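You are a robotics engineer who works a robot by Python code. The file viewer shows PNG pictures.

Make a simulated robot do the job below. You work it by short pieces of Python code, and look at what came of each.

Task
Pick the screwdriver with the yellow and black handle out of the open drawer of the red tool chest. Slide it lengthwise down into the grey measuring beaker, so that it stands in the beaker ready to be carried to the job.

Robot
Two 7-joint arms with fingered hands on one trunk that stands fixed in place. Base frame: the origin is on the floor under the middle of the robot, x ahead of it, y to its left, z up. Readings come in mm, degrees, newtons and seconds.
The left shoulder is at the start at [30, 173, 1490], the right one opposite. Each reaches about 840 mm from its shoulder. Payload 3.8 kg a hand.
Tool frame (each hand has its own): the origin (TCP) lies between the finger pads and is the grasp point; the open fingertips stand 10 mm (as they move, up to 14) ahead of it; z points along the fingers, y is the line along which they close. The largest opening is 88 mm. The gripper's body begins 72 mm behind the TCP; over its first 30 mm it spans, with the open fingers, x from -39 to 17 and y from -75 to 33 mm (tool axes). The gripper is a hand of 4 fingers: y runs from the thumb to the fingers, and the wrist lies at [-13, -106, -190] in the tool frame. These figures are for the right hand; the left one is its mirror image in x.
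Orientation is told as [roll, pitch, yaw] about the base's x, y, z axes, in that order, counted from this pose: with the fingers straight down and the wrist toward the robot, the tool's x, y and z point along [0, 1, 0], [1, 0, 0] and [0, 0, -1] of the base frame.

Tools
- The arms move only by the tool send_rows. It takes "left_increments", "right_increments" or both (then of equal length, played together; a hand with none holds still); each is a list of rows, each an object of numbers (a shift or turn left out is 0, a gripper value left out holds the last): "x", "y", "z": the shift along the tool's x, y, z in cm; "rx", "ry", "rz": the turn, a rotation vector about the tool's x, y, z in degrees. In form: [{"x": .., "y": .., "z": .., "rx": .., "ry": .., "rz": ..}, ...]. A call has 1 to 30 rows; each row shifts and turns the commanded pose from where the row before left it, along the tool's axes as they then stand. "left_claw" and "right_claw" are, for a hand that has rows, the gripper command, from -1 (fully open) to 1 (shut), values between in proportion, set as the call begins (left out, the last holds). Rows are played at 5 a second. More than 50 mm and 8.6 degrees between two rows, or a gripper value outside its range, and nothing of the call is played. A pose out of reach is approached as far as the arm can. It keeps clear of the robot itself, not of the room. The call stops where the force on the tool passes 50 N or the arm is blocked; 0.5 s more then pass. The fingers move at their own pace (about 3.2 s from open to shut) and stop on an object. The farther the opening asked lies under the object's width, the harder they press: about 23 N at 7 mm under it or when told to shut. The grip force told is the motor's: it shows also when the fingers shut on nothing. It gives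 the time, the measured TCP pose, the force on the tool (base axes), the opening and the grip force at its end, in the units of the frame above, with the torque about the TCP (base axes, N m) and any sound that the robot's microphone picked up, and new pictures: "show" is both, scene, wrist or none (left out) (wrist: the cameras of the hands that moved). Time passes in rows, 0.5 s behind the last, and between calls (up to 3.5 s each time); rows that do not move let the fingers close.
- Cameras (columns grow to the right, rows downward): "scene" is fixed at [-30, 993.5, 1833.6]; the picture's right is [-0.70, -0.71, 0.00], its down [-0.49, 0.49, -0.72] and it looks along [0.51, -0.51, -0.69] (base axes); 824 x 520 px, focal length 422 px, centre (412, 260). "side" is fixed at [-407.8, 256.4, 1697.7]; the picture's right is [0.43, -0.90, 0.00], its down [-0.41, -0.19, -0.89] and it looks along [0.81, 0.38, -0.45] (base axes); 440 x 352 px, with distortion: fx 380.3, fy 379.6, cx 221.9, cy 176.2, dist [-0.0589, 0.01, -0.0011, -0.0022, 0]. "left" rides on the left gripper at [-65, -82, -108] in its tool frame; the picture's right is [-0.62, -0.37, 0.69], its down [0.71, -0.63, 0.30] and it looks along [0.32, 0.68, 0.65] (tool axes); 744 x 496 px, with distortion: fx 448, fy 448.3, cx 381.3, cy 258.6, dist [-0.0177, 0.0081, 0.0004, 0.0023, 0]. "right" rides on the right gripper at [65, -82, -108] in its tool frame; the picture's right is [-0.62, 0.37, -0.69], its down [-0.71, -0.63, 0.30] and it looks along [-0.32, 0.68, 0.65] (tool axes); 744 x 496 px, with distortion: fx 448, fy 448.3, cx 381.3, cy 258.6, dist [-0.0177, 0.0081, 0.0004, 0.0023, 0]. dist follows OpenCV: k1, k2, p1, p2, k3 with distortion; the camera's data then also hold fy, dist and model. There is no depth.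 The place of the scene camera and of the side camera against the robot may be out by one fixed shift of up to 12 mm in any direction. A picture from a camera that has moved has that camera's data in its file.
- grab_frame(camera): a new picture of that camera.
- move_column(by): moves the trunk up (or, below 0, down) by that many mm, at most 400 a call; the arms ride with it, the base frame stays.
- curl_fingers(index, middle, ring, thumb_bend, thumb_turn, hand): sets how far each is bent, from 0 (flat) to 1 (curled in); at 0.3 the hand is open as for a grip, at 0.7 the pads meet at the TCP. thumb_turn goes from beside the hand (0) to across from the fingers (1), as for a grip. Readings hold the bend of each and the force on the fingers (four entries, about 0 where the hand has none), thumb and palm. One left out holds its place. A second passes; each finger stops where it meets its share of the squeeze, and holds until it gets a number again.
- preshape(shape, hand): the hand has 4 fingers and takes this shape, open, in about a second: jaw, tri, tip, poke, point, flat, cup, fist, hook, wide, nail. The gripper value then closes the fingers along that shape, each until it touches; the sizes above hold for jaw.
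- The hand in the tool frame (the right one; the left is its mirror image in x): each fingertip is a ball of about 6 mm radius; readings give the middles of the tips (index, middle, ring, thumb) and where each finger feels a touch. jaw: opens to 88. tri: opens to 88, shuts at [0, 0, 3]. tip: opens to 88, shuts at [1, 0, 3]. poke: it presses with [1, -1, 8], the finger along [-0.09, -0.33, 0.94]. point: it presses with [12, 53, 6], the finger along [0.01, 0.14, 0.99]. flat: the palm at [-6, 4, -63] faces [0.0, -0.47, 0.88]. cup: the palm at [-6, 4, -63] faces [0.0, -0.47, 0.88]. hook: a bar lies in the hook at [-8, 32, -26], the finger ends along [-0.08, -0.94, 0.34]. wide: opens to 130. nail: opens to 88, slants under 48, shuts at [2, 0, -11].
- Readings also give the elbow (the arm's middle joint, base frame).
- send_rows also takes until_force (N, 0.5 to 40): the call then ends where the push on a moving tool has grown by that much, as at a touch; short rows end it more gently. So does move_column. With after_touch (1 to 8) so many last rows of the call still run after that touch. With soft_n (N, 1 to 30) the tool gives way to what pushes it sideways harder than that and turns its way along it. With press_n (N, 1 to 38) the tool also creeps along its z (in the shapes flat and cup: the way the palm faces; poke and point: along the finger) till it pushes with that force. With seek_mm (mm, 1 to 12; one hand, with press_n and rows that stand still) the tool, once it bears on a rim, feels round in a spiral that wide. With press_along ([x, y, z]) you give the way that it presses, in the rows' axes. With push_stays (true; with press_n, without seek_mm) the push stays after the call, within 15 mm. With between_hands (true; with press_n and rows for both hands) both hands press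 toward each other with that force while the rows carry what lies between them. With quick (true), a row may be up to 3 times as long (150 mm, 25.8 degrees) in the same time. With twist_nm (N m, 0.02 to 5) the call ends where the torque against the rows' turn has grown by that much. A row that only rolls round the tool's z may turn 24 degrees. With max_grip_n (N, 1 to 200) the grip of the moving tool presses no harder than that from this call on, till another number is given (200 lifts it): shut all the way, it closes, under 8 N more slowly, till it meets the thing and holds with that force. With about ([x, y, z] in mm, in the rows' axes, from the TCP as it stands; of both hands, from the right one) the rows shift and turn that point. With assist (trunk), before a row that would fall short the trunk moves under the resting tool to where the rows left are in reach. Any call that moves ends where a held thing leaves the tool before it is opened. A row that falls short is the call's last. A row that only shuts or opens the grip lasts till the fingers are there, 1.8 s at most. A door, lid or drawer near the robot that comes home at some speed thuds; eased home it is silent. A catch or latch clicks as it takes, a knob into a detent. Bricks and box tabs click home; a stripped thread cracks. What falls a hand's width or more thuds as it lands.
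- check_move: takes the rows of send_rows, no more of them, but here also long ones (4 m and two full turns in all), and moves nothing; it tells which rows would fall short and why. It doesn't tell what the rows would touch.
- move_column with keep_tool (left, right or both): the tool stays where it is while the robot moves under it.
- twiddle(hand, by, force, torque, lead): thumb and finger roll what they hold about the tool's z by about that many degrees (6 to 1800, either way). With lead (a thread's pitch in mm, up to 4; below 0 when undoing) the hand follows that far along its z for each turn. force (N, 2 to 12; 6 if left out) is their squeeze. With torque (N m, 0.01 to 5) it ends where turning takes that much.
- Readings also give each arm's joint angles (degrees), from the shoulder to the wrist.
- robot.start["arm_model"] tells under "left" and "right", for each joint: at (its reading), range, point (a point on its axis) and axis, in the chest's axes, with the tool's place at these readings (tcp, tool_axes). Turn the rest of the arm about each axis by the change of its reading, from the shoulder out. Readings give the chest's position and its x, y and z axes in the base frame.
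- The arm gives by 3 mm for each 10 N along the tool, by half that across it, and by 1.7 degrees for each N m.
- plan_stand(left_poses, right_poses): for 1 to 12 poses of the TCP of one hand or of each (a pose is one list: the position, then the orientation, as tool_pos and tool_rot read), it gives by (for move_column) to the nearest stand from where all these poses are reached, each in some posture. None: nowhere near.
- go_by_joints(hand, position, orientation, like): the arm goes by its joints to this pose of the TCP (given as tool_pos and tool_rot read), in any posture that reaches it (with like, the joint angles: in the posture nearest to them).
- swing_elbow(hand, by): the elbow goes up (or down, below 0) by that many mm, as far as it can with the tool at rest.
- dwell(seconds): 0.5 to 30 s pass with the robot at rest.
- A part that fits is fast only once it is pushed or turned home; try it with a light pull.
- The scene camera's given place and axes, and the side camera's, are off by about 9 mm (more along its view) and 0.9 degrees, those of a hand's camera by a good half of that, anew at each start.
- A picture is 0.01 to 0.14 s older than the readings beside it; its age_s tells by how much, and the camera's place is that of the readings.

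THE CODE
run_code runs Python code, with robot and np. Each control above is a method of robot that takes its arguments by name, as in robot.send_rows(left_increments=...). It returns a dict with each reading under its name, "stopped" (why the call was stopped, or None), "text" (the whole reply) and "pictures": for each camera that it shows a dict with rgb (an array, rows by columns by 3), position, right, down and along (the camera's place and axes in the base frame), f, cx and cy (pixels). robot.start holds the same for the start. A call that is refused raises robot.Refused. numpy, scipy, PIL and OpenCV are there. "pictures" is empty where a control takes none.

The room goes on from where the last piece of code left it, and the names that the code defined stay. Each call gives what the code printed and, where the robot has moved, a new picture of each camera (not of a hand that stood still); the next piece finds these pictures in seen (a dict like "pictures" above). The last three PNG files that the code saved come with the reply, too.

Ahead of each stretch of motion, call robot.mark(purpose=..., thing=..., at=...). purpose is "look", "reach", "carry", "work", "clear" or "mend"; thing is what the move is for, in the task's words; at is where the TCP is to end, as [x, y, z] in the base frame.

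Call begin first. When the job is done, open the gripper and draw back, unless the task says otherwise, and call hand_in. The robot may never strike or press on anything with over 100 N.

Request:
begin()

```text
The code runs in /workdir/runs/start0.
time: 0.0
left_tool_pos: [334.4, 484.4, 1446.8]
left_tool_rot: [0.0, -0.1, 0.0]
left_force: [0.0, -0.3, -0.3]
left_ft_torque: [0.01, 0.01, 0.02]
left_grip_width: 87.5
left_gripper_force: 0.1
left_shape: jaw
left_bend: [0.3, 0.3, 0.3, 0.3, 0.97]
left_finger forces: [0.0, 0.0, 0.1, 0.0, 0.0, 0.0]
left_fingertips: [[-5.0, 48.4, 2.1], [8.8, 50.1, 3.5], [23.1, 49.9, -0.4], [-0.4, -50.0, -0.2]]
left_joint angles: [35.7, -0.9, -15.9, 112.1, 31.5, 34.9, -79.1]
left_elbow: [49.4, 309.4, 1783.2]
right_tool_pos: [510.6, 47.4, 1491.7]
right_tool_rot: [-0.1, -0.1, 0.0]
right_force: [-0.6, 0.2, -0.2]
right_ft_torque: [0.01, 0.0, -0.02]
right_grip_width: 87.4
right_gripper_force: 0.1
right_shape: jaw
right_bend: [0.3, 0.3, 0.3, 0.3, 0.97]
right_finger forces: [0.1, 0.0, 0.1, 0.0, 0.1, 0.0]
right_fingertips: [[5.0, 48.6, 1.6], [-9.2, 50.3, 2.9], [-23.3, 49.7, -0.1], [-0.2, -49.8, 0.7]]
right_joint angles: [-47.1, 31.9, -16.9, 95.6, -43.8, 38.9, 59.0]
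right_elbow: [172.2, -130.6, 1777.6]
trunk travel left (down, up): [-497.0, 93.0]
chest position: [-0.4, -0.4, 1489.1]
chest axes: [[1.0, 0.0, -0.0002], [0.0, 1.0, -0.0001], [0.0002, 0.0001, 1.0]]
at 0 s; pictures: scene, right, left, side
```

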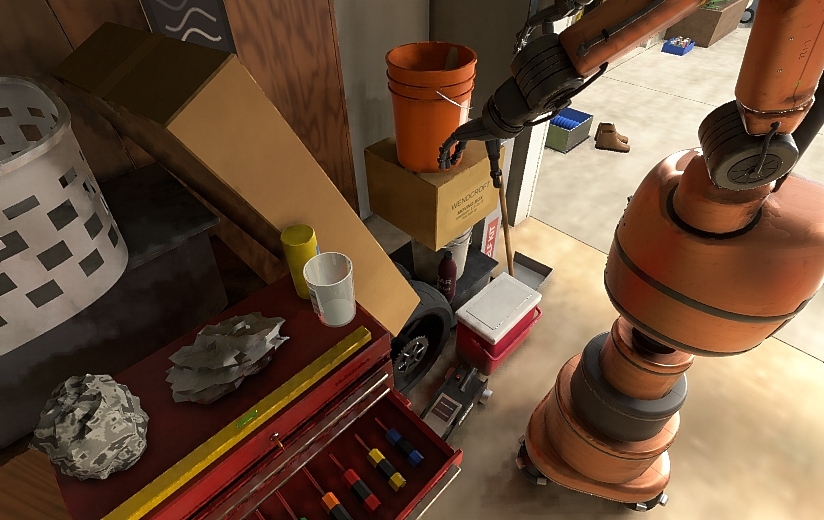

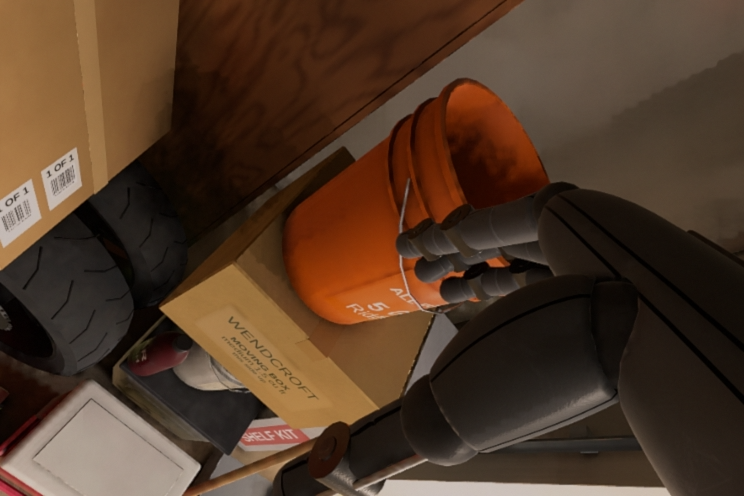

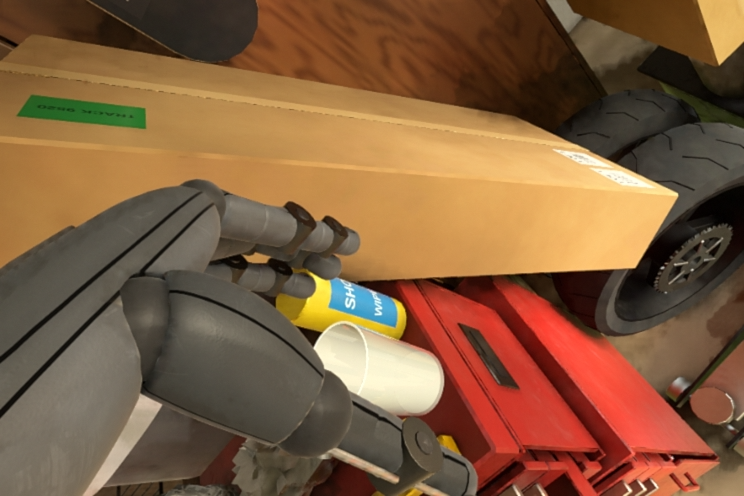

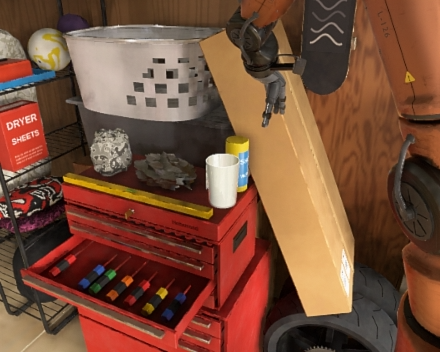

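```python
from PIL import Image
import cv2, json
S=robot.start
print(S.keys())
for k,v in S['pictures'].items():
    print(k,{a:(b if a!='rgb' else b.shape) for a,b in v.items()})
print(S['arm_model'])
def crop(p,box,scale,name):
    im=Image.fromarray(p['rgb']).crop(box)
    im=im.resize((int(im.width*scale),int(im.height*scale)),Image.BICUBIC)
    im.save(name)
P0=S['pictures']
crop(P0['scene'],(240,370,480,520),5,'a.png')
crop(P0['side'],(10,220,240,352),5,'b.png')
crop(P0['scene'],(250,200,410,360),6,'c.png')
```

```text
dict_keys(['stopped', 'text', 'time', 'left_tool_pos', 'left_tool_rot', 'left_force', 'left_ft_torque', 'left_grip_width', 'left_gripper_force', 'left_shape', 'left_bend', 'left_finger forces', 'left_fingertips', 'left_joint angles', 'left_elbow', 'right_tool_pos', 'right_tool_rot', 'right_force', 'right_ft_torque', 'right_grip_width', 'right_gripper_force', 'right_shape', 'right_bend', 'right_finger forces', 'right_fingertips', 'right_joint angles', 'right_elbow', 'trunk travel left (down, up)', 'chest position', 'chest axes', 'pictures', 'arm_model'])
scene {'position': array([ -30. ,  993.5, 1833.6]), 'right': array([-0.7019, -0.7122,  0.    ]), 'down': array([-0.4936,  0.4864, -0.7209]), 'along': array([ 0.5135, -0.506 , -0.693 ]), 'f': 421.5, 'cx': 412.0, 'cy': 260.0, 'age_s': 0.099, 'rgb': (520, 824, 3)}
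right {'position': array([ 429. ,  110.7, 1600.9]), 'right': array([ 0.3687, -0.6206,  0.692 ]), 'down': array([-0.6309, -0.7137, -0.304 ]), 'along': array([ 0.6827, -0.3245, -0.6547]), 'f': 448.0, 'cx': 381.3, 'cy': 258.6, 'fy': 448.3, 'dist': array([-0.0177,  0.0081,  0.0004,  0.0023,  0.    ]), 'model': 'radial', 'age_s': 0.098, 'rgb': (496, 744, 3)}
left {'position': array([ 253.8,  417.8, 1553.4]), 'right': array([-0.3681, -0.62  , -0.6929]), 'down': array([-0.6301,  0.7144, -0.3045]), 'along': array([ 0.6837,  0.3245, -0.6536]), 'f': 448.0, 'cx': 381.3, 'cy': 258.6, 'fy': 448.3, 'dist': array([-0.0177,  0.0081,  0.0004,  0.0023,  0.    ]), 'model': 'radial', 'age_s': 0.102, 'rgb': (496, 744, 3)}
side {'position': array([-407.8,  256.4, 1697.7]), 'right': array([ 0.4291, -0.9033,  0.    ]), 'down': array([-0.4095, -0.1946, -0.8913]), 'along': array([ 0.8051,  0.3825, -0.4534]), 'f': 380.3, 'cx': 221.9, 'cy': 176.2, 'fy': 379.6, 'dist': array([-0.0589,  0.01  , -0.0011, -0.0022,  0.    ]), 'model': 'radial', 'age_s': 0.118, 'rgb': (352, 440, 3)}
{'left': {'at': [35.71, -0.86, -15.9, 112.06, 31.49, 34.86, -79.11], 'range': [[-129.0, 129.0], [-84.0, 118.0], [-147.0, 147.0], [2.0, 147.0], [-164.0, 164.0], [-115.0, 115.0], [-172.0, 172.0]], 'point': [[29.7, 119.0, -148.3], [29.7, 173.2, 0.3], [28.5, 205.6, 91.4], [47.7, 307.4, 295.1], [110.8, 381.7, 266.5], [228.2, 495.3, 147.0], [270.4, 495.3, 91.1]], 'axis': [[-0.0002, 0.3428, 0.9394], [-0.5837, 0.7628, -0.2784], [0.0124, -0.3345, -0.9423], [-0.7838, 0.582, -0.2169], [-0.5802, -0.5614, 0.5901], [-0.7841, 0.1889, -0.5911], [-0.602, -0.0001, 0.7985]], 'slides': [False, False, False, False, False, False, False], 'tcp': [334.2, 482.7, -42.8], 'tool_axes': [[0.0, 1.0, 0.0001], [1.0, 0.0, 0.0002], [0.0002, 0.0001, -1.0]]}, 'right':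 {'at': [-47.12, 31.91, -16.86, 95.57, -43.77, 38.85, 58.99], 'range': [[-129.0, 129.0], [-84.0, 118.0], [-147.0, 147.0], [2.0, 147.0], [-164.0, 164.0], [-115.0, 115.0], [-172.0, 172.0]], 'point': [[29.7, -119.4, -148.3], [29.7, -173.7, 0.2], [64.5, -166.6, 90.2], [172.8, -130.8, 288.2], [257.3, -75.1, 279.2], [404.4, 33.7, 192.7], [446.6, 33.7, 136.8]], 'axis': [[0.0002, 0.343, -0.9393], [-0.7328, 0.6392, 0.2333], [0.3596, 0.0727, 0.9303], [-0.5338, 0.8337, 0.1412], [0.7269, 0.5377, -0.4272], [-0.6844, 0.5153, -0.5158], [0.602, 0.0001, -0.7985]], 'slides': [False, False, False, False, False, False, False], 'tcp': [510.4, 46.3, 2.9], 'tool_axes': [[0.0, 1.0, 0.0002], [1.0, 0.0, 0.0002], [0.0002, 0.0002, -1.0]]}}
at 0 s; pictures: a.png, b.png, c.png
```

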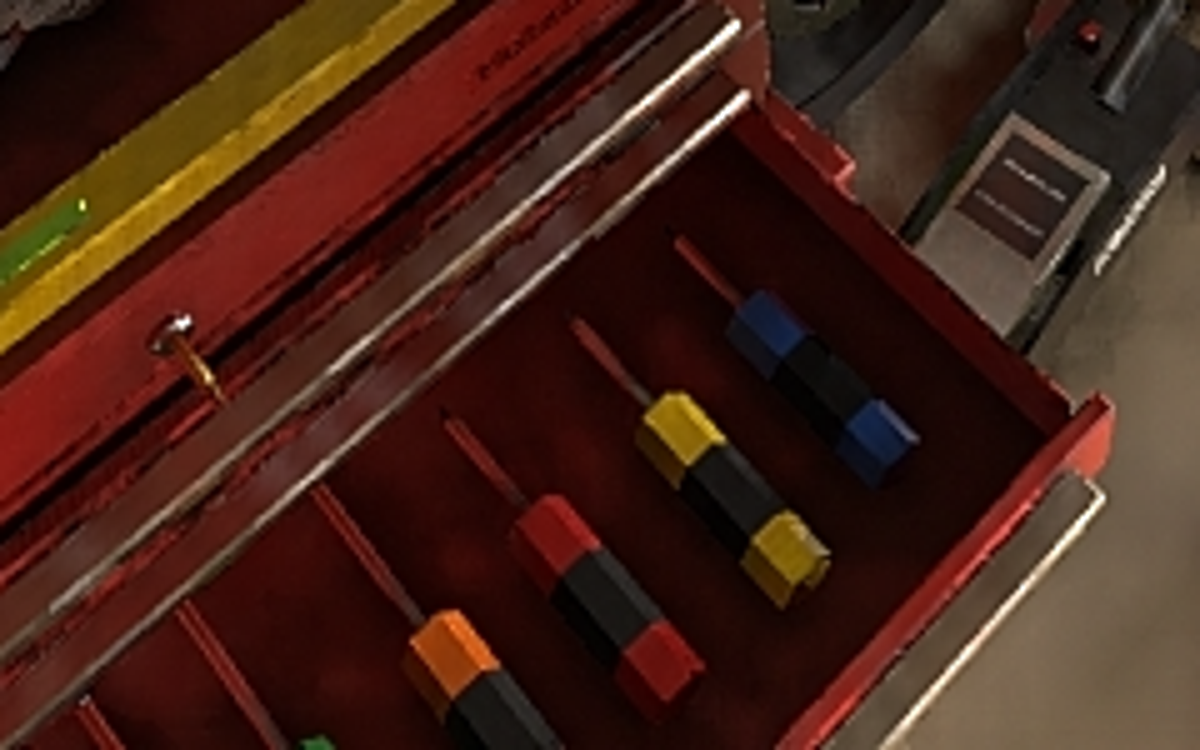

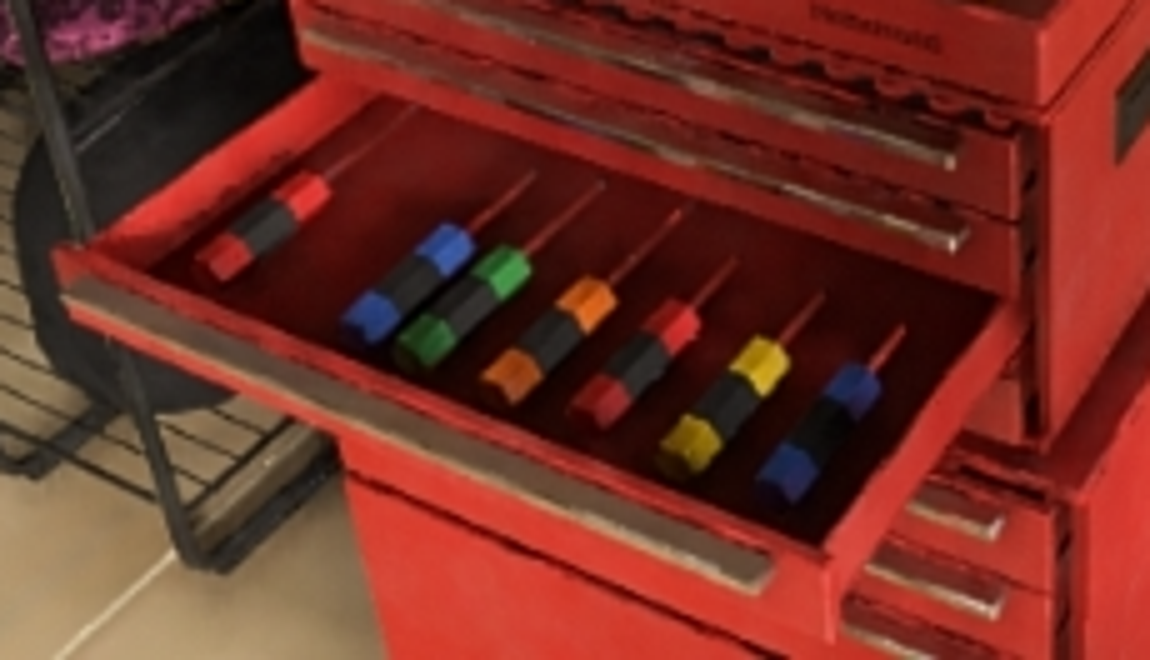

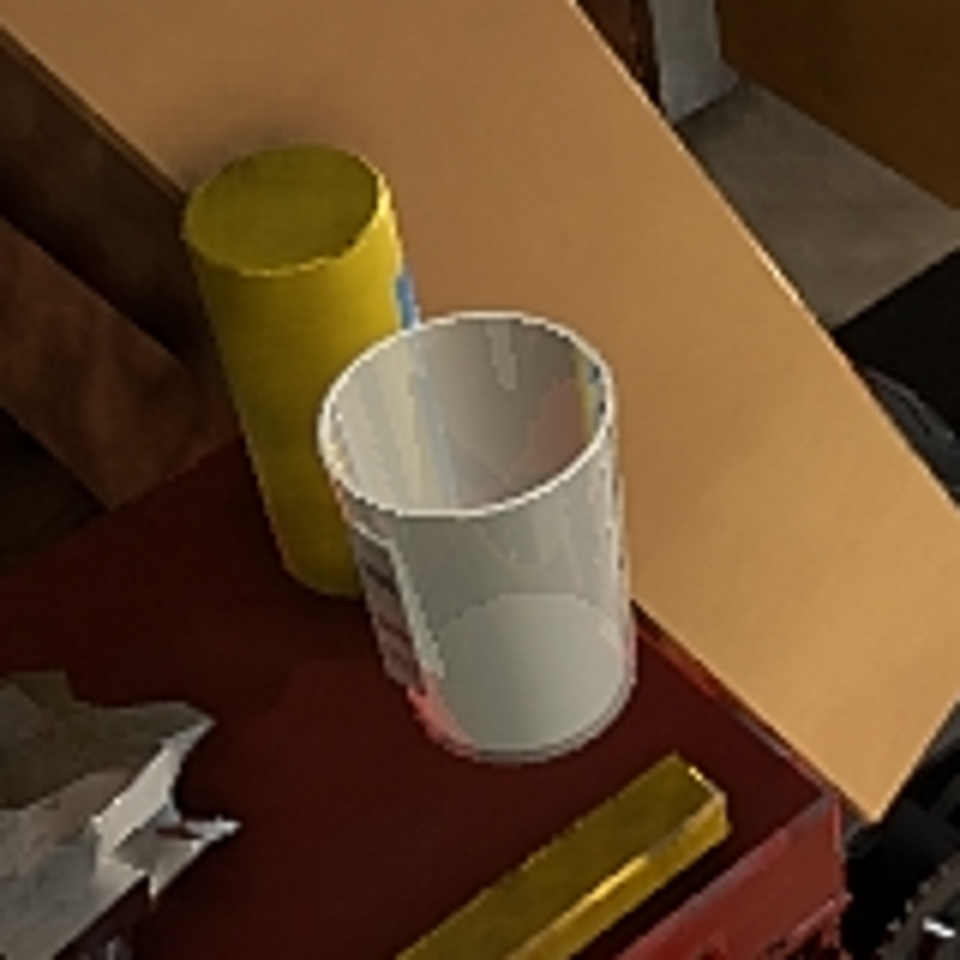

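```python
from scipy.spatial.transform import Rotation as Rot
def K(p): return np.array([[p['f'],0,p['cx']],[0,p.get('fy',p['f']),p['cy']],[0,0,1.]])
def ray(p,uv):
    d=p.get('dist',np.zeros(5))
    x=cv2.undistortPoints(np.array([[uv]],float),K(p),np.array(d,float))[0,0]
    v=np.array(p['right'])*x[0]+np.array(p['down'])*x[1]+np.array(p['along'])
    return np.array(p['position'],float),v/np.linalg.norm(v)
def proj(p,X):
    X=np.atleast_2d(np.array(X,float))-np.array(p['position'])
    C=np.stack([X@np.array(p['right']),X@np.array(p['down']),X@np.array(p['along'])],1)
    uv,_=cv2.projectPoints(C,np.zeros(3),np.zeros(3),K(p),np.array(p.get('dist',np.zeros(5)),float))
    return uv[:,0]
def tri(obs):
    A=np.zeros((3,3));b=np.zeros(3);rs=[]
    for p,uv in obs:
        o,d=ray(p,uv);M=np.eye(3)-np.outer(d,d);A+=M;b+=M@o;rs.append((o,M))
    X=np.linalg.solve(A,b)
    return X.round(1),[round(float(np.linalg.norm(M@(X-o))),1) for o,M in rs]
def onz(p,uv,z):
    o,d=ray(p,uv);return (o+d*(z-o[2])/d[2]).round(1)
sc=P0['scene'];sd=P0['side'];lf=P0['left']
A=lambda x,y:(240+x/5-.5,370+y/5-.5)
B=lambda x,y:(10+x/5-.5,220+y/5-.5)
for n,a,b in [('y tip',(572,316),(826,291)),('y neck',(655,410),(770,352)),('y butt',(800,582),(680,460)),
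  ('b tip',(675,232),(905,325)),('b butt',(893,457),(780,485)),('r tip',(445,412),(738,256)),('r butt',(678,692),(592,410)),
  ('drawer front corner top',(1103,396),(832,556)),('handle1 end',(738,22),(955,150)),('handle2 end',(748,95),(966,232)),('drawer handle end',(1103,493),(765,580)),
  ('drawer side back top',(755,105),(1005,298))]:
    print(n,tri([(sc,A(*a)),(sd,B(*b))]))
crop(sd,(180,125,280,250),8,'a.png')
crop(lf,(260,250,620,496),3,'b.png')
```

```text
y tip (array([368.8, 789.8, 861.8]), [2.5, 2.5])
y neck (array([307.6, 791. , 862.8]), [3.6, 3.6])
y butt (array([211.9, 792.1, 859.5]), [1.8, 1.8])
b tip (array([365.4, 729.3, 861.1]), [3.4, 3.4])
b butt (array([219.2, 728.2, 862.7]), [2.1, 2.1])
r tip (array([373.6, 858.9, 862.1]), [3.6, 3.6])
r butt (array([215.7, 857.5, 865.9]), [1.0, 1.0])
drawer front corner top (array([162.5, 656. , 901.2]), [2.9, 2.9])
handle1 end (array([ 357.8,  687.6, 1015.4]), [0.7, 0.7])
handle2 end (array([358.7, 684.6, 953. ]), [1.8, 1.8])
drawer handle end (array([138.6, 683.3, 893.3]), [1.7, 1.7])
drawer side back top (array([375.8, 666.9, 896. ]), [0.1, 0.1])
at 0 s; pictures: a.png, b.png
```

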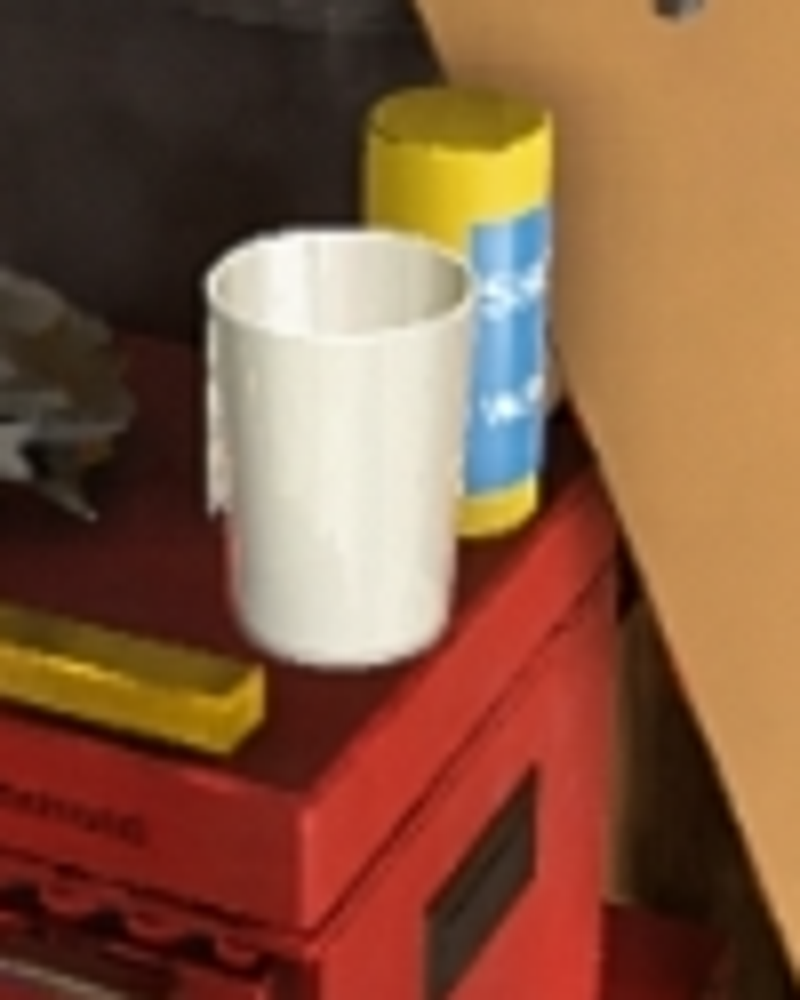

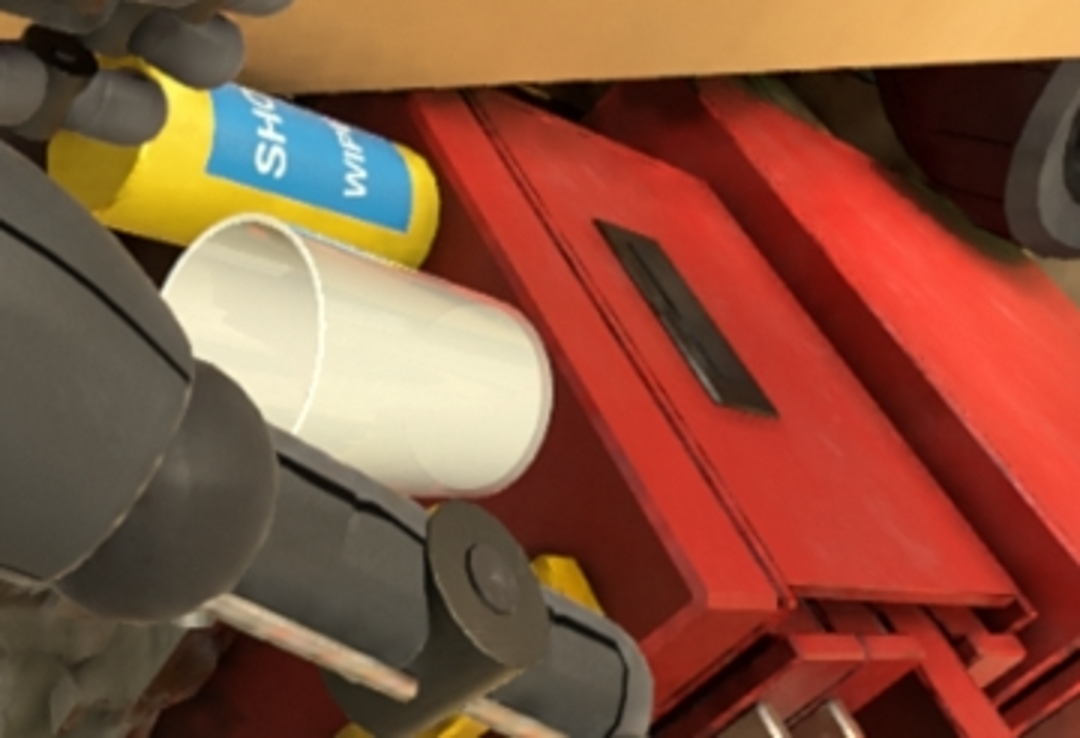

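```python
C=lambda x,y:(250+x/6-.5,200+y/6-.5)
D=lambda x,y:(180+x/8-.5,125+y/8-.5)
E=lambda x,y:(260+x/3-.5,250+y/3-.5)
print('corner',tri([(sc,C(835,795)),(sd,D(305,805))]),tri([(sc,C(835,795)),(sd,D(305,805)),(lf,E(706,606))]),tri([(sc,C(835,795)),(lf,E(706,606))]),tri([(sd,D(305,805)),(lf,E(706,606))]))
print('rim c',tri([(sc,C(468,415)),(sd,D(341,283))]))
print('bot c',tri([(sc,C(528,672)),(sd,D(342,612))]))
print('wipes top',tri([(sc,C(287,210)),(sd,D(459,120))]))
from scipy.optimize import least_squares
def fitcirc(obs,x0):
    def f(x):
        r=[]
        for p,uv in obs:
            o,d=ray(p,uv);X=o+d*(x[2]-o[2])/d[2]
            r.append(np.hypot(X[0]-x[0],X[1]-x[1])-x[3])
        return r
    s=least_squares(f,x0);return s.x.round(1),np.round(s.fun,1)
rim_sc=[(sc,C(*a)) for a in [(322,432),(350,372),(420,326),(495,313),(570,335),(612,395),(585,455),(520,500),(440,516),(360,495)]]
rim_sd=[(sd,D(*a)) for a in [(208,283),(250,244),(340,230),(430,243),(474,282),(430,323),(340,338),(250,324)]]
rim_lf=[(lf,E(*a)) for a in [(165,290),(200,238),(250,215),(298,240),(323,320),(315,390),(300,428)]]
print(fitcirc(rim_sc+rim_sd,[470,720,1250,45]))
print(fitcirc(rim_sc+rim_lf,[470,720,1250,45]))
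print(fitcirc(rim_sd+rim_lf,[470,720,1250,45]))
print(fitcirc(rim_sc+rim_sd+rim_lf,[470,720,1250,45]))
# fingertips check
def Rtool(rpy):
    R0=np.array([[0,1,0],[1,0,0],[0,0,-1.]]).T
    return Rot.from_euler('xyz',rpy,degrees=True).as_matrix()@R0
def tips(r,h='left'):
    return np.array(r[h+'_tool_pos'])+np.array(r[h+'_fingertips'])@Rtool(r[h+'_tool_rot']).T
def overlay(p,pts,box,scale,name,col=(0,255,0)):
    im=Image.fromarray(p['rgb']).crop(box)
    im=np.array(im.resize((int(im.width*scale),int(im.height*scale)),Image.BICUBIC))
    for u in proj(p,pts):
        if np.all(np.abs(u)<1e4):
            cv2.circle(im,(int((u[0]+.5-box[0])*scale),int((u[1]+.5-box[1])*scale)),3,col,-1)
    Image.fromarray(im).save(name)
overlay(sc,np.vstack([tips(S),tips(S,'right')]),(420,20,600,200),5,'a.png')
overlay(sd,tips(S),(230,50,310,140),10,'b.png')
overlay(lf,tips(S),(200,150,600,496),2.5,'c.png')
```

```text
corner (array([ 392. ,  647.4, 1092.6]), [2.9, 2.9]) (array([ 400.4,  647.4, 1088.3]), [5.1, 6.4, 7.3]) (array([ 401.9,  644.6, 1090.7]), [5.3, 5.3]) (array([ 413.3,  658.1, 1072.6]), [2.1, 2.1])
rim c (array([ 516.1,  694.1, 1232.5]), [0.7, 0.7])
bot c (array([ 513.9,  691.5, 1094.4]), [2.2, 2.2])
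wipes top (array([ 618.2,  691.9, 1260.4]), [0.0, 0.0])
(array([ 517.7,  693.4, 1232.3,   48.2]), array([-0.2, -0.6,  0.8,  1.9,  0.9,  0.4, -2.2, -2.6, -1.6, -0.7,  2.7,
        1.2, -1.3, -1.1, -0.9, -0.7,  1.1,  2.8]))
(array([ 524.8,  692.9, 1232.7,   49.4]), array([-4.6, -8.5, -7.8, -4.6, -1.5,  3.1,  3.3,  3.6,  3. ,  0.3,  6.4,
        8.4,  7.4,  3.7, -1.7, -4.6, -6. ]))
(array([ 544.5,  706.1, 1218.1,   51.5]), array([ 0.9,  0.5, -1.6, -1.8, -2.7, -3.7, -2.2, -0. , -0.4,  1.7,  2.6,
        2.6,  1.8,  1.4,  0.9]))
(array([ 525.7,  694.3, 1229.7,   49.4]), array([-6.1, -7.7, -4.8, -0.9,  1.7,  4.5,  2.7,  1.4, -0.1, -2.8,  4.4,
        1. , -4. , -5.3, -4.3, -1.7,  2.3,  5. ,  8.8, 10.4,  8.5,  3.7,
       -2.8, -6.2, -7.6]))
at 0 s; pictures: a.png, b.png, c.png
```

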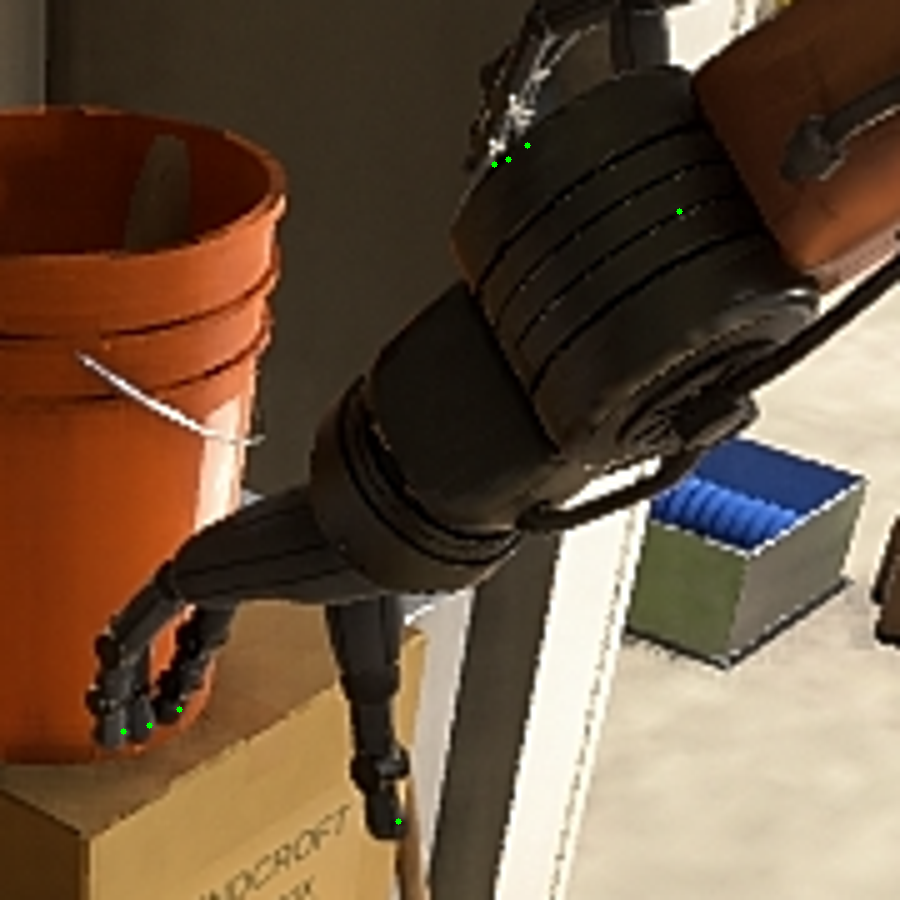

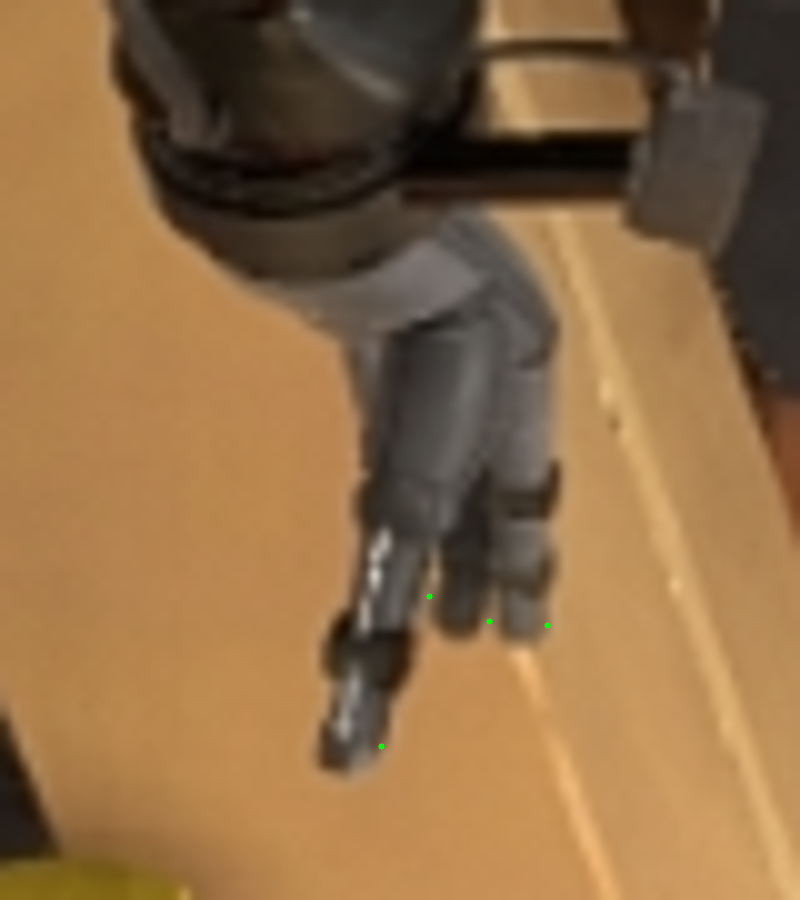

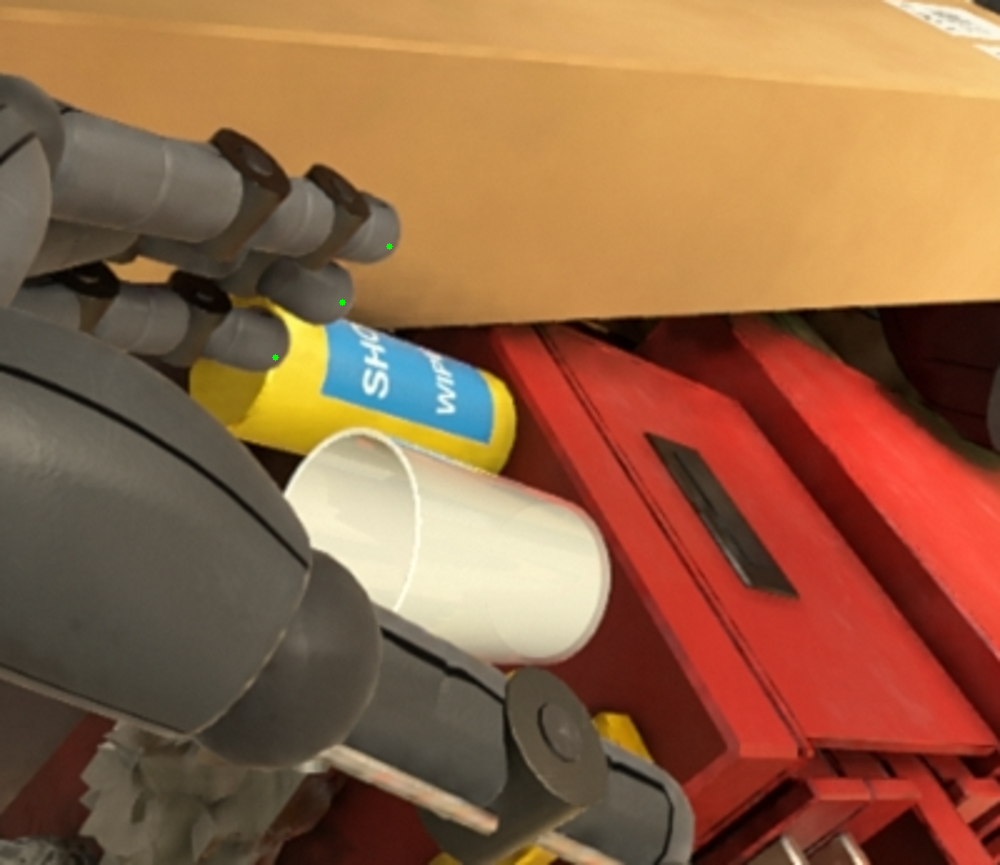

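```python
for th in (30,35,45):
    poses=[[240,791,864,-th,0,90],[180,791,980,-th,0,90],[520,694,1400,90-th,0,0],[520,694,1235,90-th,0,0]]
    print(th,robot.plan_stand(left_poses=poses)['text'])
    print(th,robot.plan_stand(left_poses=poses[:2])['text'])
    print(th,robot.plan_stand(left_poses=poses[2:])['text'])
rt=P0['right']
print('box corner',tri([(sc,(420,299)),(lf,(677,194))]),tri([(sc,(395,337)),(lf,(637,267))]))
print('box top corner',tri([(sc,(167,126)),(sd,(200,42))]))
print('wend corner',tri([(sc,(437,187)),(rt,(236,262))]),tri([(sc,(435,251)),(rt,(160,307))]))
print('bucket rim',tri([(sc,(431,57)),(rt,(497,165))]))
print('cooler',tri([(sc,(499,307)),(rt,(95,450))]))
crop(sc,(345,420,435,500),12,'a.png')
crop(sd,(130,270,200,330),14,'b.png')
```

```text
30 by: -200.0
30 by: -400.0
30 by: 0.0
35 by: -200.0
35 by: -400.0
35 by: 0.0
45 by: None
45 by: -400.0
45 by: 0.0
box corner (array([687.5, 257.6, 656.4]), [11.7, 11.7]) (array([671.5, 400.4, 573.6]), [10.3, 10.3])
box top corner (array([ 656.5,  836.1, 1539.7]), [1.3, 1.3])
wend corner (array([833.4,  16.8, 956.8]), [2.5, 2.5]) (array([822.4,  23.8, 649.8]), [3.5, 3.5])
bucket rim (array([ 983.8,  -94.1, 1347.9]), [1.3, 1.3])
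cooler (array([ 580.4, -126.7,  376.6]), [21.1, 21.1])
at 0 s; pictures: scene, side, a.png, b.png
```

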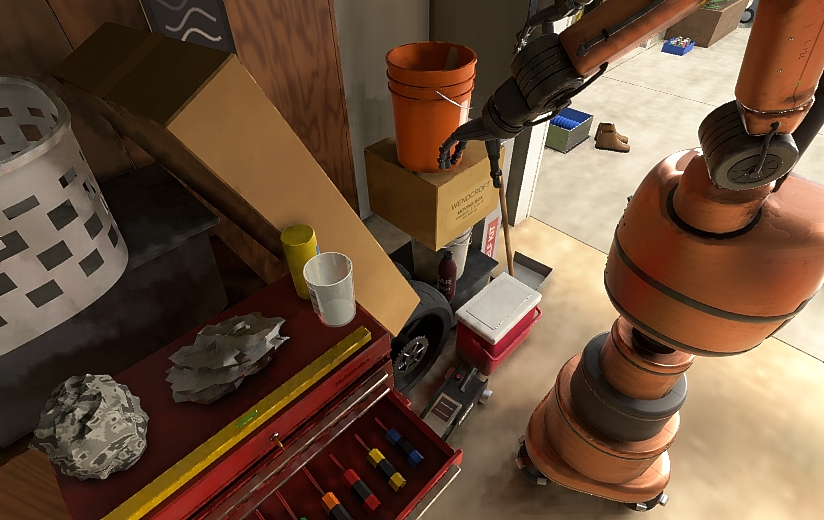

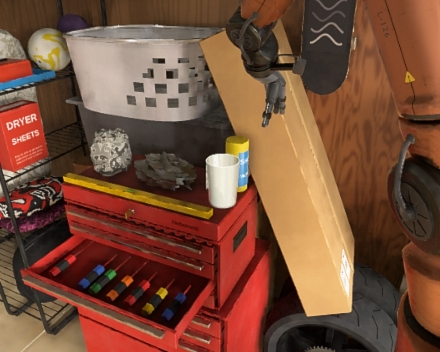

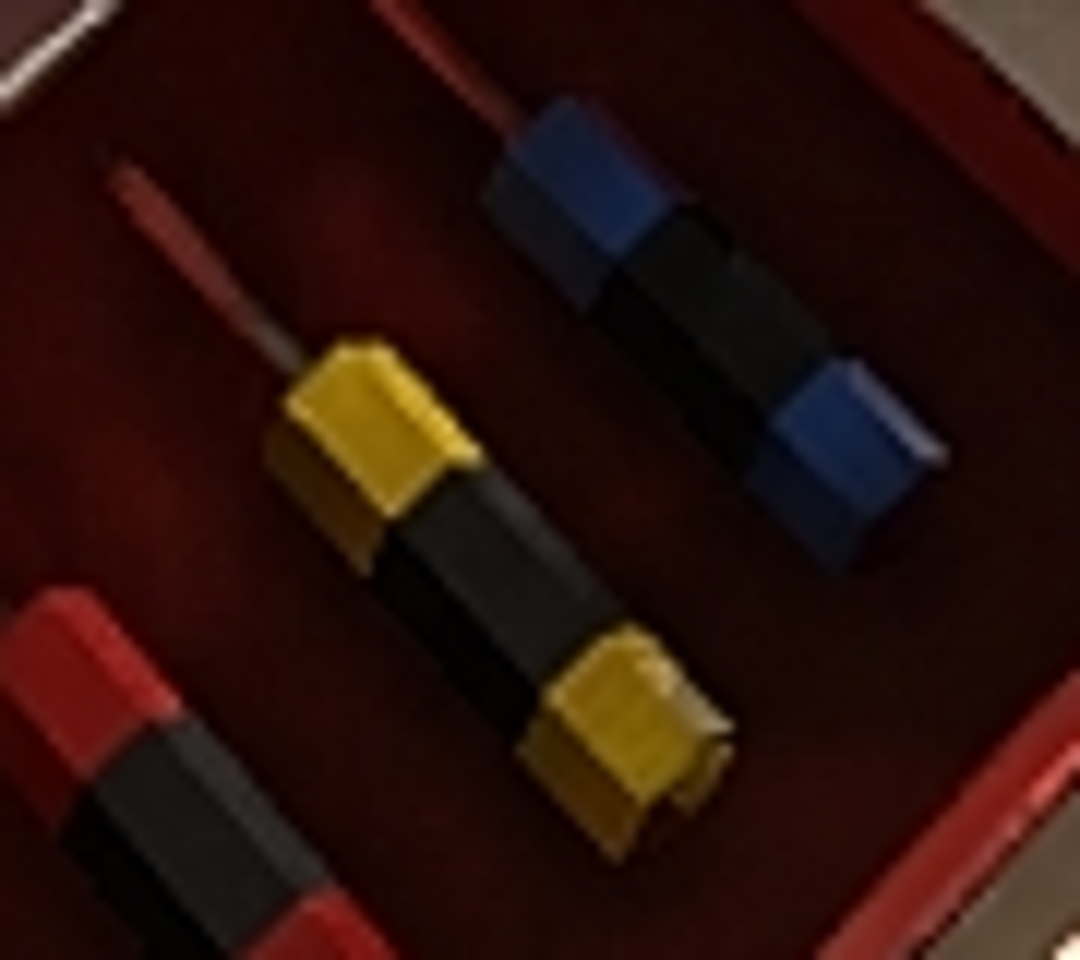

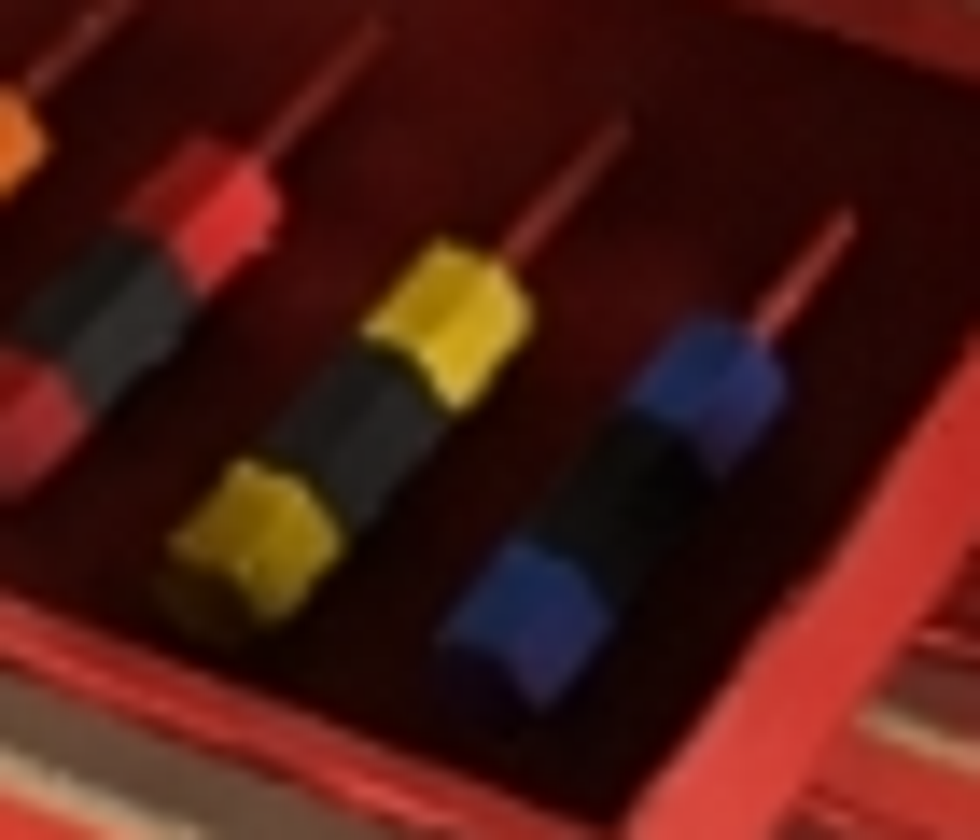

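```python
AM=S['arm_model']['left']
def fk(q,chest):
    R=np.eye(3);t=np.zeros(3);pts=[]
    for i in range(7):
        a=np.array(AM['axis'][i]);p=np.array(AM['point'][i])
        pts.append(R@p+t+chest)
        Ri=Rot.from_rotvec(a/np.linalg.norm(a)*np.radians(q[i]-AM['at'][i])).as_matrix()
        t=R@(p-Ri@p)+t;R=R@Ri
    return R@np.array(AM['tcp'])+t+chest,R@np.array(AM['tool_axes']).T,np.array(pts)
rng=np.array(AM['range'])
def ik(p,R,q0,chest):
    def f(q):
        pp,RR,_=fk(q,chest)
        return np.r_[pp-p,300*Rot.from_matrix(RR@R.T).as_rotvec(),0.1*(q-q0)]
    s=least_squares(f,np.clip(q0,rng[:,0]+.1,rng[:,1]-.1),bounds=(rng[:,0],rng[:,1]))
    return s.x,np.linalg.norm(s.fun[:6])
from scipy.spatial.transform import Slerp
def seg(p0,R0,p1,R1,n,ease=True,via=None):
    sl=Slerp([0,1],Rot.from_matrix([R0,R1]));out=[]
    p0=np.array(p0,float);p1=np.array(p1,float)
    cps=[p0]+[np.array(v,float) for v in (via or [])]+[p1]
    for i in range(1,n+1):
        s=i/n
        if ease: s=0.35*s+0.65*(3*s*s-2*s**3)
        c=list(cps)
        while len(c)>1: c=[(1-s)*a+s*b for a,b in zip(c,c[1:])]
        out.append((c[0],sl(min(s,1)).as_matrix()))
    return out
def to_rows(p0,R0,path):
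    rows=[];p=np.array(p0,float);R=R0
    for q,Q in path:
        d=R.T@(q-p)/10;r=Rot.from_matrix(R.T@Q).as_rotvec(degrees=True)
        rows.append(dict(x=float(d[0]),y=float(d[1]),z=float(d[2]),rx=float(r[0]),ry=float(r[1]),rz=float(r[2])))
        p,R=q,Q
    return rows
def rowmax(rows): return max(10*np.linalg.norm([r['x'],r['y'],r['z']]) for r in rows),max(np.linalg.norm([r['rx'],r['ry'],r['rz']]) for r in rows)
np.set_printoptions(suppress=True,linewidth=160)
for dz in (-230,-300):
    ch=np.array([0,0,1489.+dz]);q=np.array(AM['at'])
    p0=np.array(S['left_tool_pos'])+[0,0,dz];R0=Rtool([0,0,0]);Rg=Rtool([-35,0,90]);Ri=Rtool([55,0,0])
    path=seg(p0,R0,[200,791,960],Rg,8)+seg([200,791,960],Rg,[240,791,864],Rg,2)+seg([240,791,864],Rg,[170,791,990],Rg,2)
    for p,R in path:
        q,e=ik(p,R,q,ch);print(p.round(),q.round(),round(e,1),fk(q,ch)[2][3].round())
    up=0 if dz==-230 else 200
    ch=ch+[0,0,up]
    path=seg([170,791,990+up],Rg,[520,694,1400],Ri,8,via=[[170,750,1400]])+seg([520,694,1400],Ri,[520,694,1235],Ri,2)
    for p,R in path:
        q,e=ik(p,R,q,ch);print(p.round(),q.round(),round(e,1),fk(q,ch)[2][3].round())
    print()
```

```text
[ 325.  506. 1198.] [ 39.   2. -18. 112.  42.  34. -86.] 0.1 [  56.  317. 1549.]
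[ 309.  542. 1168.] [ 45.   7. -20. 112.  59.  33. -96.] 0.2 [  70.  336. 1537.]
[ 289.  588. 1130.] [  53.   14.  -20.  110.   77.   35. -104.] 0.2 [  86.  367. 1513.]
[ 267.  638. 1088.] [  60.   23.  -20.  105.   92.   38. -107.] 0.1 [  97.  403. 1478.]
[ 245.  688. 1047.] [  66.   32.  -20.   98.  104.   39. -103.] 0.0 [ 101.  436. 1435.]
[ 225.  733. 1009.] [ 70.  40. -18.  89. 111.  37. -95.] 0.1 [  99.  461. 1392.]
[210. 769. 978.] [ 73.  47. -17.  81. 114.  34. -87.] 0.1 [  94.  476. 1355.]
[200. 791. 960.] [ 75.  52. -16.  75. 115.  31. -81.] 0.1 [  90.  484. 1330.]
[220. 791. 912.] [ 74.  60. -15.  68. 120.  30. -84.] 0.0 [ 100.  489. 1287.]
[240. 791. 864.] [ 74.  68. -15.  59. 122.  28. -84.] 0.1 [ 107.  487. 1237.]
[205. 791. 927.] [ 75.  57. -16.  71. 118.  31. -83.] 0.1 [  93.  489. 1301.]
[170. 791. 990.] [ 77.  47. -18.  78. 110.  34. -77.] 0.1 [  77.  480. 1355.]
[ 172.  785. 1047.] [ 74.  38. -20.  84. 107.  33. -83.] 0.1 [  80.  460. 1402.]
[ 183.  775. 1130.] [ 69.  26. -21.  90.  99.  29. -88.] 0.0 [  79.  423. 1461.]
[ 210.  762. 1220.] [ 61.  15. -22.  91.  83.  23. -89.] 0.1 [  73.  378. 1508.]
[ 258.  746. 1298.] [ 48.   8. -26.  88.  56.  17. -78.] 0.5 [  70.  345. 1532.]
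[ 324.  730. 1353.] [ 26.   8. -37.  81.  24.  17. -62.] 0.6 [  87.  330. 1537.]
[ 400.  715. 1385.] [ 14.  15. -44.  72.  11.  20. -60.] 0.2 [ 129.  325. 1528.]
[ 472.  702. 1398.] [ 13.  24. -42.  60.   7.  24. -64.] 0.1 [ 176.  326. 1506.]
[ 520.  694. 1400.] [ 15.  32. -40.  48.   7.  28. -67.] 0.1 [ 209.  330. 1479.]
[ 520.  694. 1318.] [ 15.  32. -39.  64.   7.  13. -68.] 0.1 [ 211.  329. 1478.]
[ 520.  694. 1235.] [ 20.  35. -33.  72.   6.  -0. -68.] 0.1 [ 222.  341. 1459.]

[ 325.  506. 1133.] [ 39.   1. -18. 112.  40.  34. -84.] 0.1 [  54.  315. 1480.]
[ 309.  542. 1111.] [ 44.   5. -20. 111.  55.  34. -92.] 0.1 [  65.  331. 1471.]
[ 289.  588. 1084.] [ 51.  11. -22. 109.  71.  35. -98.] 0.1 [  79.  356. 1453.]
[ 267.  638. 1053.] [ 57.  18. -22. 105.  86.  37. -99.] 0.1 [  90.  386. 1426.]
[ 245.  688. 1023.] [ 63.  26. -22.  99.  96.  38. -94.] 0.0 [  96.  416. 1394.]
[225. 733. 995.] [ 67.  33. -22.  92. 103.  36. -87.] 0.0 [  97.  440. 1361.]
[210. 769. 973.] [ 70.  39. -21.  85. 106.  34. -78.] 0.1 [  96.  457. 1332.]
[200. 791. 960.] [ 72.  42. -20.  80. 107.  31. -72.] 0.1 [  94.  466. 1313.]
[220. 791. 912.] [ 71.  49. -20.  76. 114.  31. -77.] 0.1 [ 106.  477. 1275.]
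[240. 791. 864.] [ 70.  57. -19.  70. 120.  29. -81.] 0.1 [ 117.  483. 1233.]
[205. 791. 927.] [ 71.  47. -21.  78. 112.  32. -76.] 0.1 [ 100.  474. 1288.]
[170. 791. 990.] [ 72.  38. -24.  82. 102.  35. -67.] 0.1 [  84.  459. 1332.]
[ 172.  785. 1219.] [ 70.  34. -25.  85. 101.  34. -75.] 0.1 [  85.  445. 1557.]
[ 183.  775. 1262.] [ 66.  27. -26.  90. 100.  31. -87.] 0.1 [  86.  421. 1591.]
[ 210.  762. 1308.] [  60.   19.  -26.   93.   99.   25. -103.] 0.2 [  85.  392. 1622.]
[ 258.  746. 1348.] [  52.   14.  -24.   95.  100.   17. -122.] 0.3 [  87.  368. 1642.]
[ 324.  730. 1376.] [  40.   14.  -26.   93.  105.    9. -143.] 0.7 [ 103.  355. 1648.]
[ 400.  715. 1392.] [  26.   19.  -32.   87.  106.    4. -156.] 0.8 [ 142.  346. 1640.]
[ 472.  702. 1399.] [  29.   25.  -20.   78.  106.   -4. -169.] 0.8 [ 168.  354. 1620.]
[ 520.  694. 1400.] [  38.   29.   -1.   71.   94.  -13. -172.] 5.4 [ 179.  373. 1597.]
[ 520.  694. 1318.] [  49.   36.   13.   74.   59.  -18. -144.] 0.8 [ 179.  406. 1559.]
[ 520.  694. 1235.] [  57.   46.   23.   75.   37.  -24. -130.] 0.3 [ 181.  435. 1507.]
at 0 s; pictures: none, as the robot has not moved
```

```python
Rg=Rtool([-33,0,90])
robot.mark(purpose='reach',thing='screwdriver with the yellow and black handle',at=[240,791,864])
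r=robot.move_column(by=-220)
print(r['stopped'],r['left_tool_pos'],r['left_tool_rot'])
cp=np.array(r['left_tool_pos']);cR=Rtool(r['left_tool_rot'])
def show(r):
    for k in ['stopped','time','left_tool_pos','left_tool_rot','left_force','left_ft_torque','left_grip_width','left_gripper_force','left_bend','left_finger forces','left_fingertips','left_joint angles','chest position']:
        print(k,r.get(k))
def play(path,**kw):
    global cp,cR
    rows=to_rows(cp,cR,path);print('rowmax',rowmax(rows))
    r=robot.send_rows(left_increments=rows,**kw)
    if r['stopped'] is None: cp,cR=path[-1]
    else: cp=np.array(r['left_tool_pos']);cR=Rtool(r['left_tool_rot'])
    return r
path=seg(cp,cR,[208,791,965],Rg,18,via=[[215,700,1130]])
ck=robot.check_move(left_increments=to_rows(cp,cR,path));print(ck['text'])
if r['stopped'] is None:
    r=play(path,left_claw=-0.2)
    print(r['text'])
```

```text
None [335.2, 482.5, 1225.9] [0.0, -0.1, 0.0]
every row is in reach
left fingertips at the last pose, as now bent (base frame): [[212.0, 840.0, 967.0], [201.0, 841.0, 959.0], [187.0, 841.0, 954.0], [207.0, 741.0, 965.0]]
rowmax (np.float64(31.940570505689063), np.float64(6.942486644637539))
time: 7.3
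left_tool_pos: [205.0, 791.1, 966.0]
left_tool_rot: [-33.0, 0.2, 90.1]
left_force: [0.8, 0.6, -0.2]
left_ft_torque: [0.02, 0.02, -0.03]
left_grip_width: 52.5
left_gripper_force: 0.0
left_shape: jaw
left_bend: [0.46, 0.46, 0.46, 0.47, 0.99]
left_finger forces: [0.0, 0.0, 0.0, 0.1, 0.1, 0.1]
left_fingertips: [[-4.7, 31.9, 2.8], [8.8, 31.0, 2.9], [22.9, 33.1, 0.1], [0.1, -33.0, 3.0]]
left_joint angles: [72.8, 52.3, -18.5, 74.1, 115.2, 29.8, -79.9]
left_elbow: [100.2, 482.3, 1338.5]
right_tool_pos: [510.6, 47.1, 1271.9]
right_tool_rot: [-0.1, -0.1, 0.0]
right_force: [0.1, -0.9, -0.4]
right_ft_torque: [0.01, 0.0, -0.02]
right_grip_width: 87.4
right_gripper_force: 0.0
right_shape: jaw
right_bend: [0.3, 0.3, 0.3, 0.3, 0.97]
right_finger forces: [0.2, 0.0, 0.1, 0.0, 0.1, 0.0]
right_fingertips: [[5.0, 48.6, 1.6], [-9.2, 50.3, 2.9], [-23.3, 49.7, -0.1], [-0.2, -49.8, 0.7]]
right_joint angles: [-47.2, 32.0, -17.0, 95.6, -43.7, 38.7, 59.0]
right_elbow: [173.7, -131.9, 1558.4]
left joints allow a turn about the tool's z of: [60.0, -20.0]
trunk travel left (down, up): [-277.0, 313.0]
chest position: [-0.7, -0.0, 1269.5]
chest axes: [[1.0, 0.0, -0.0002], [0.0, 1.0, -0.0002], [0.0002, 0.0002, 1.0]]
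at 7 s; pictures: scene, right, left, side
```

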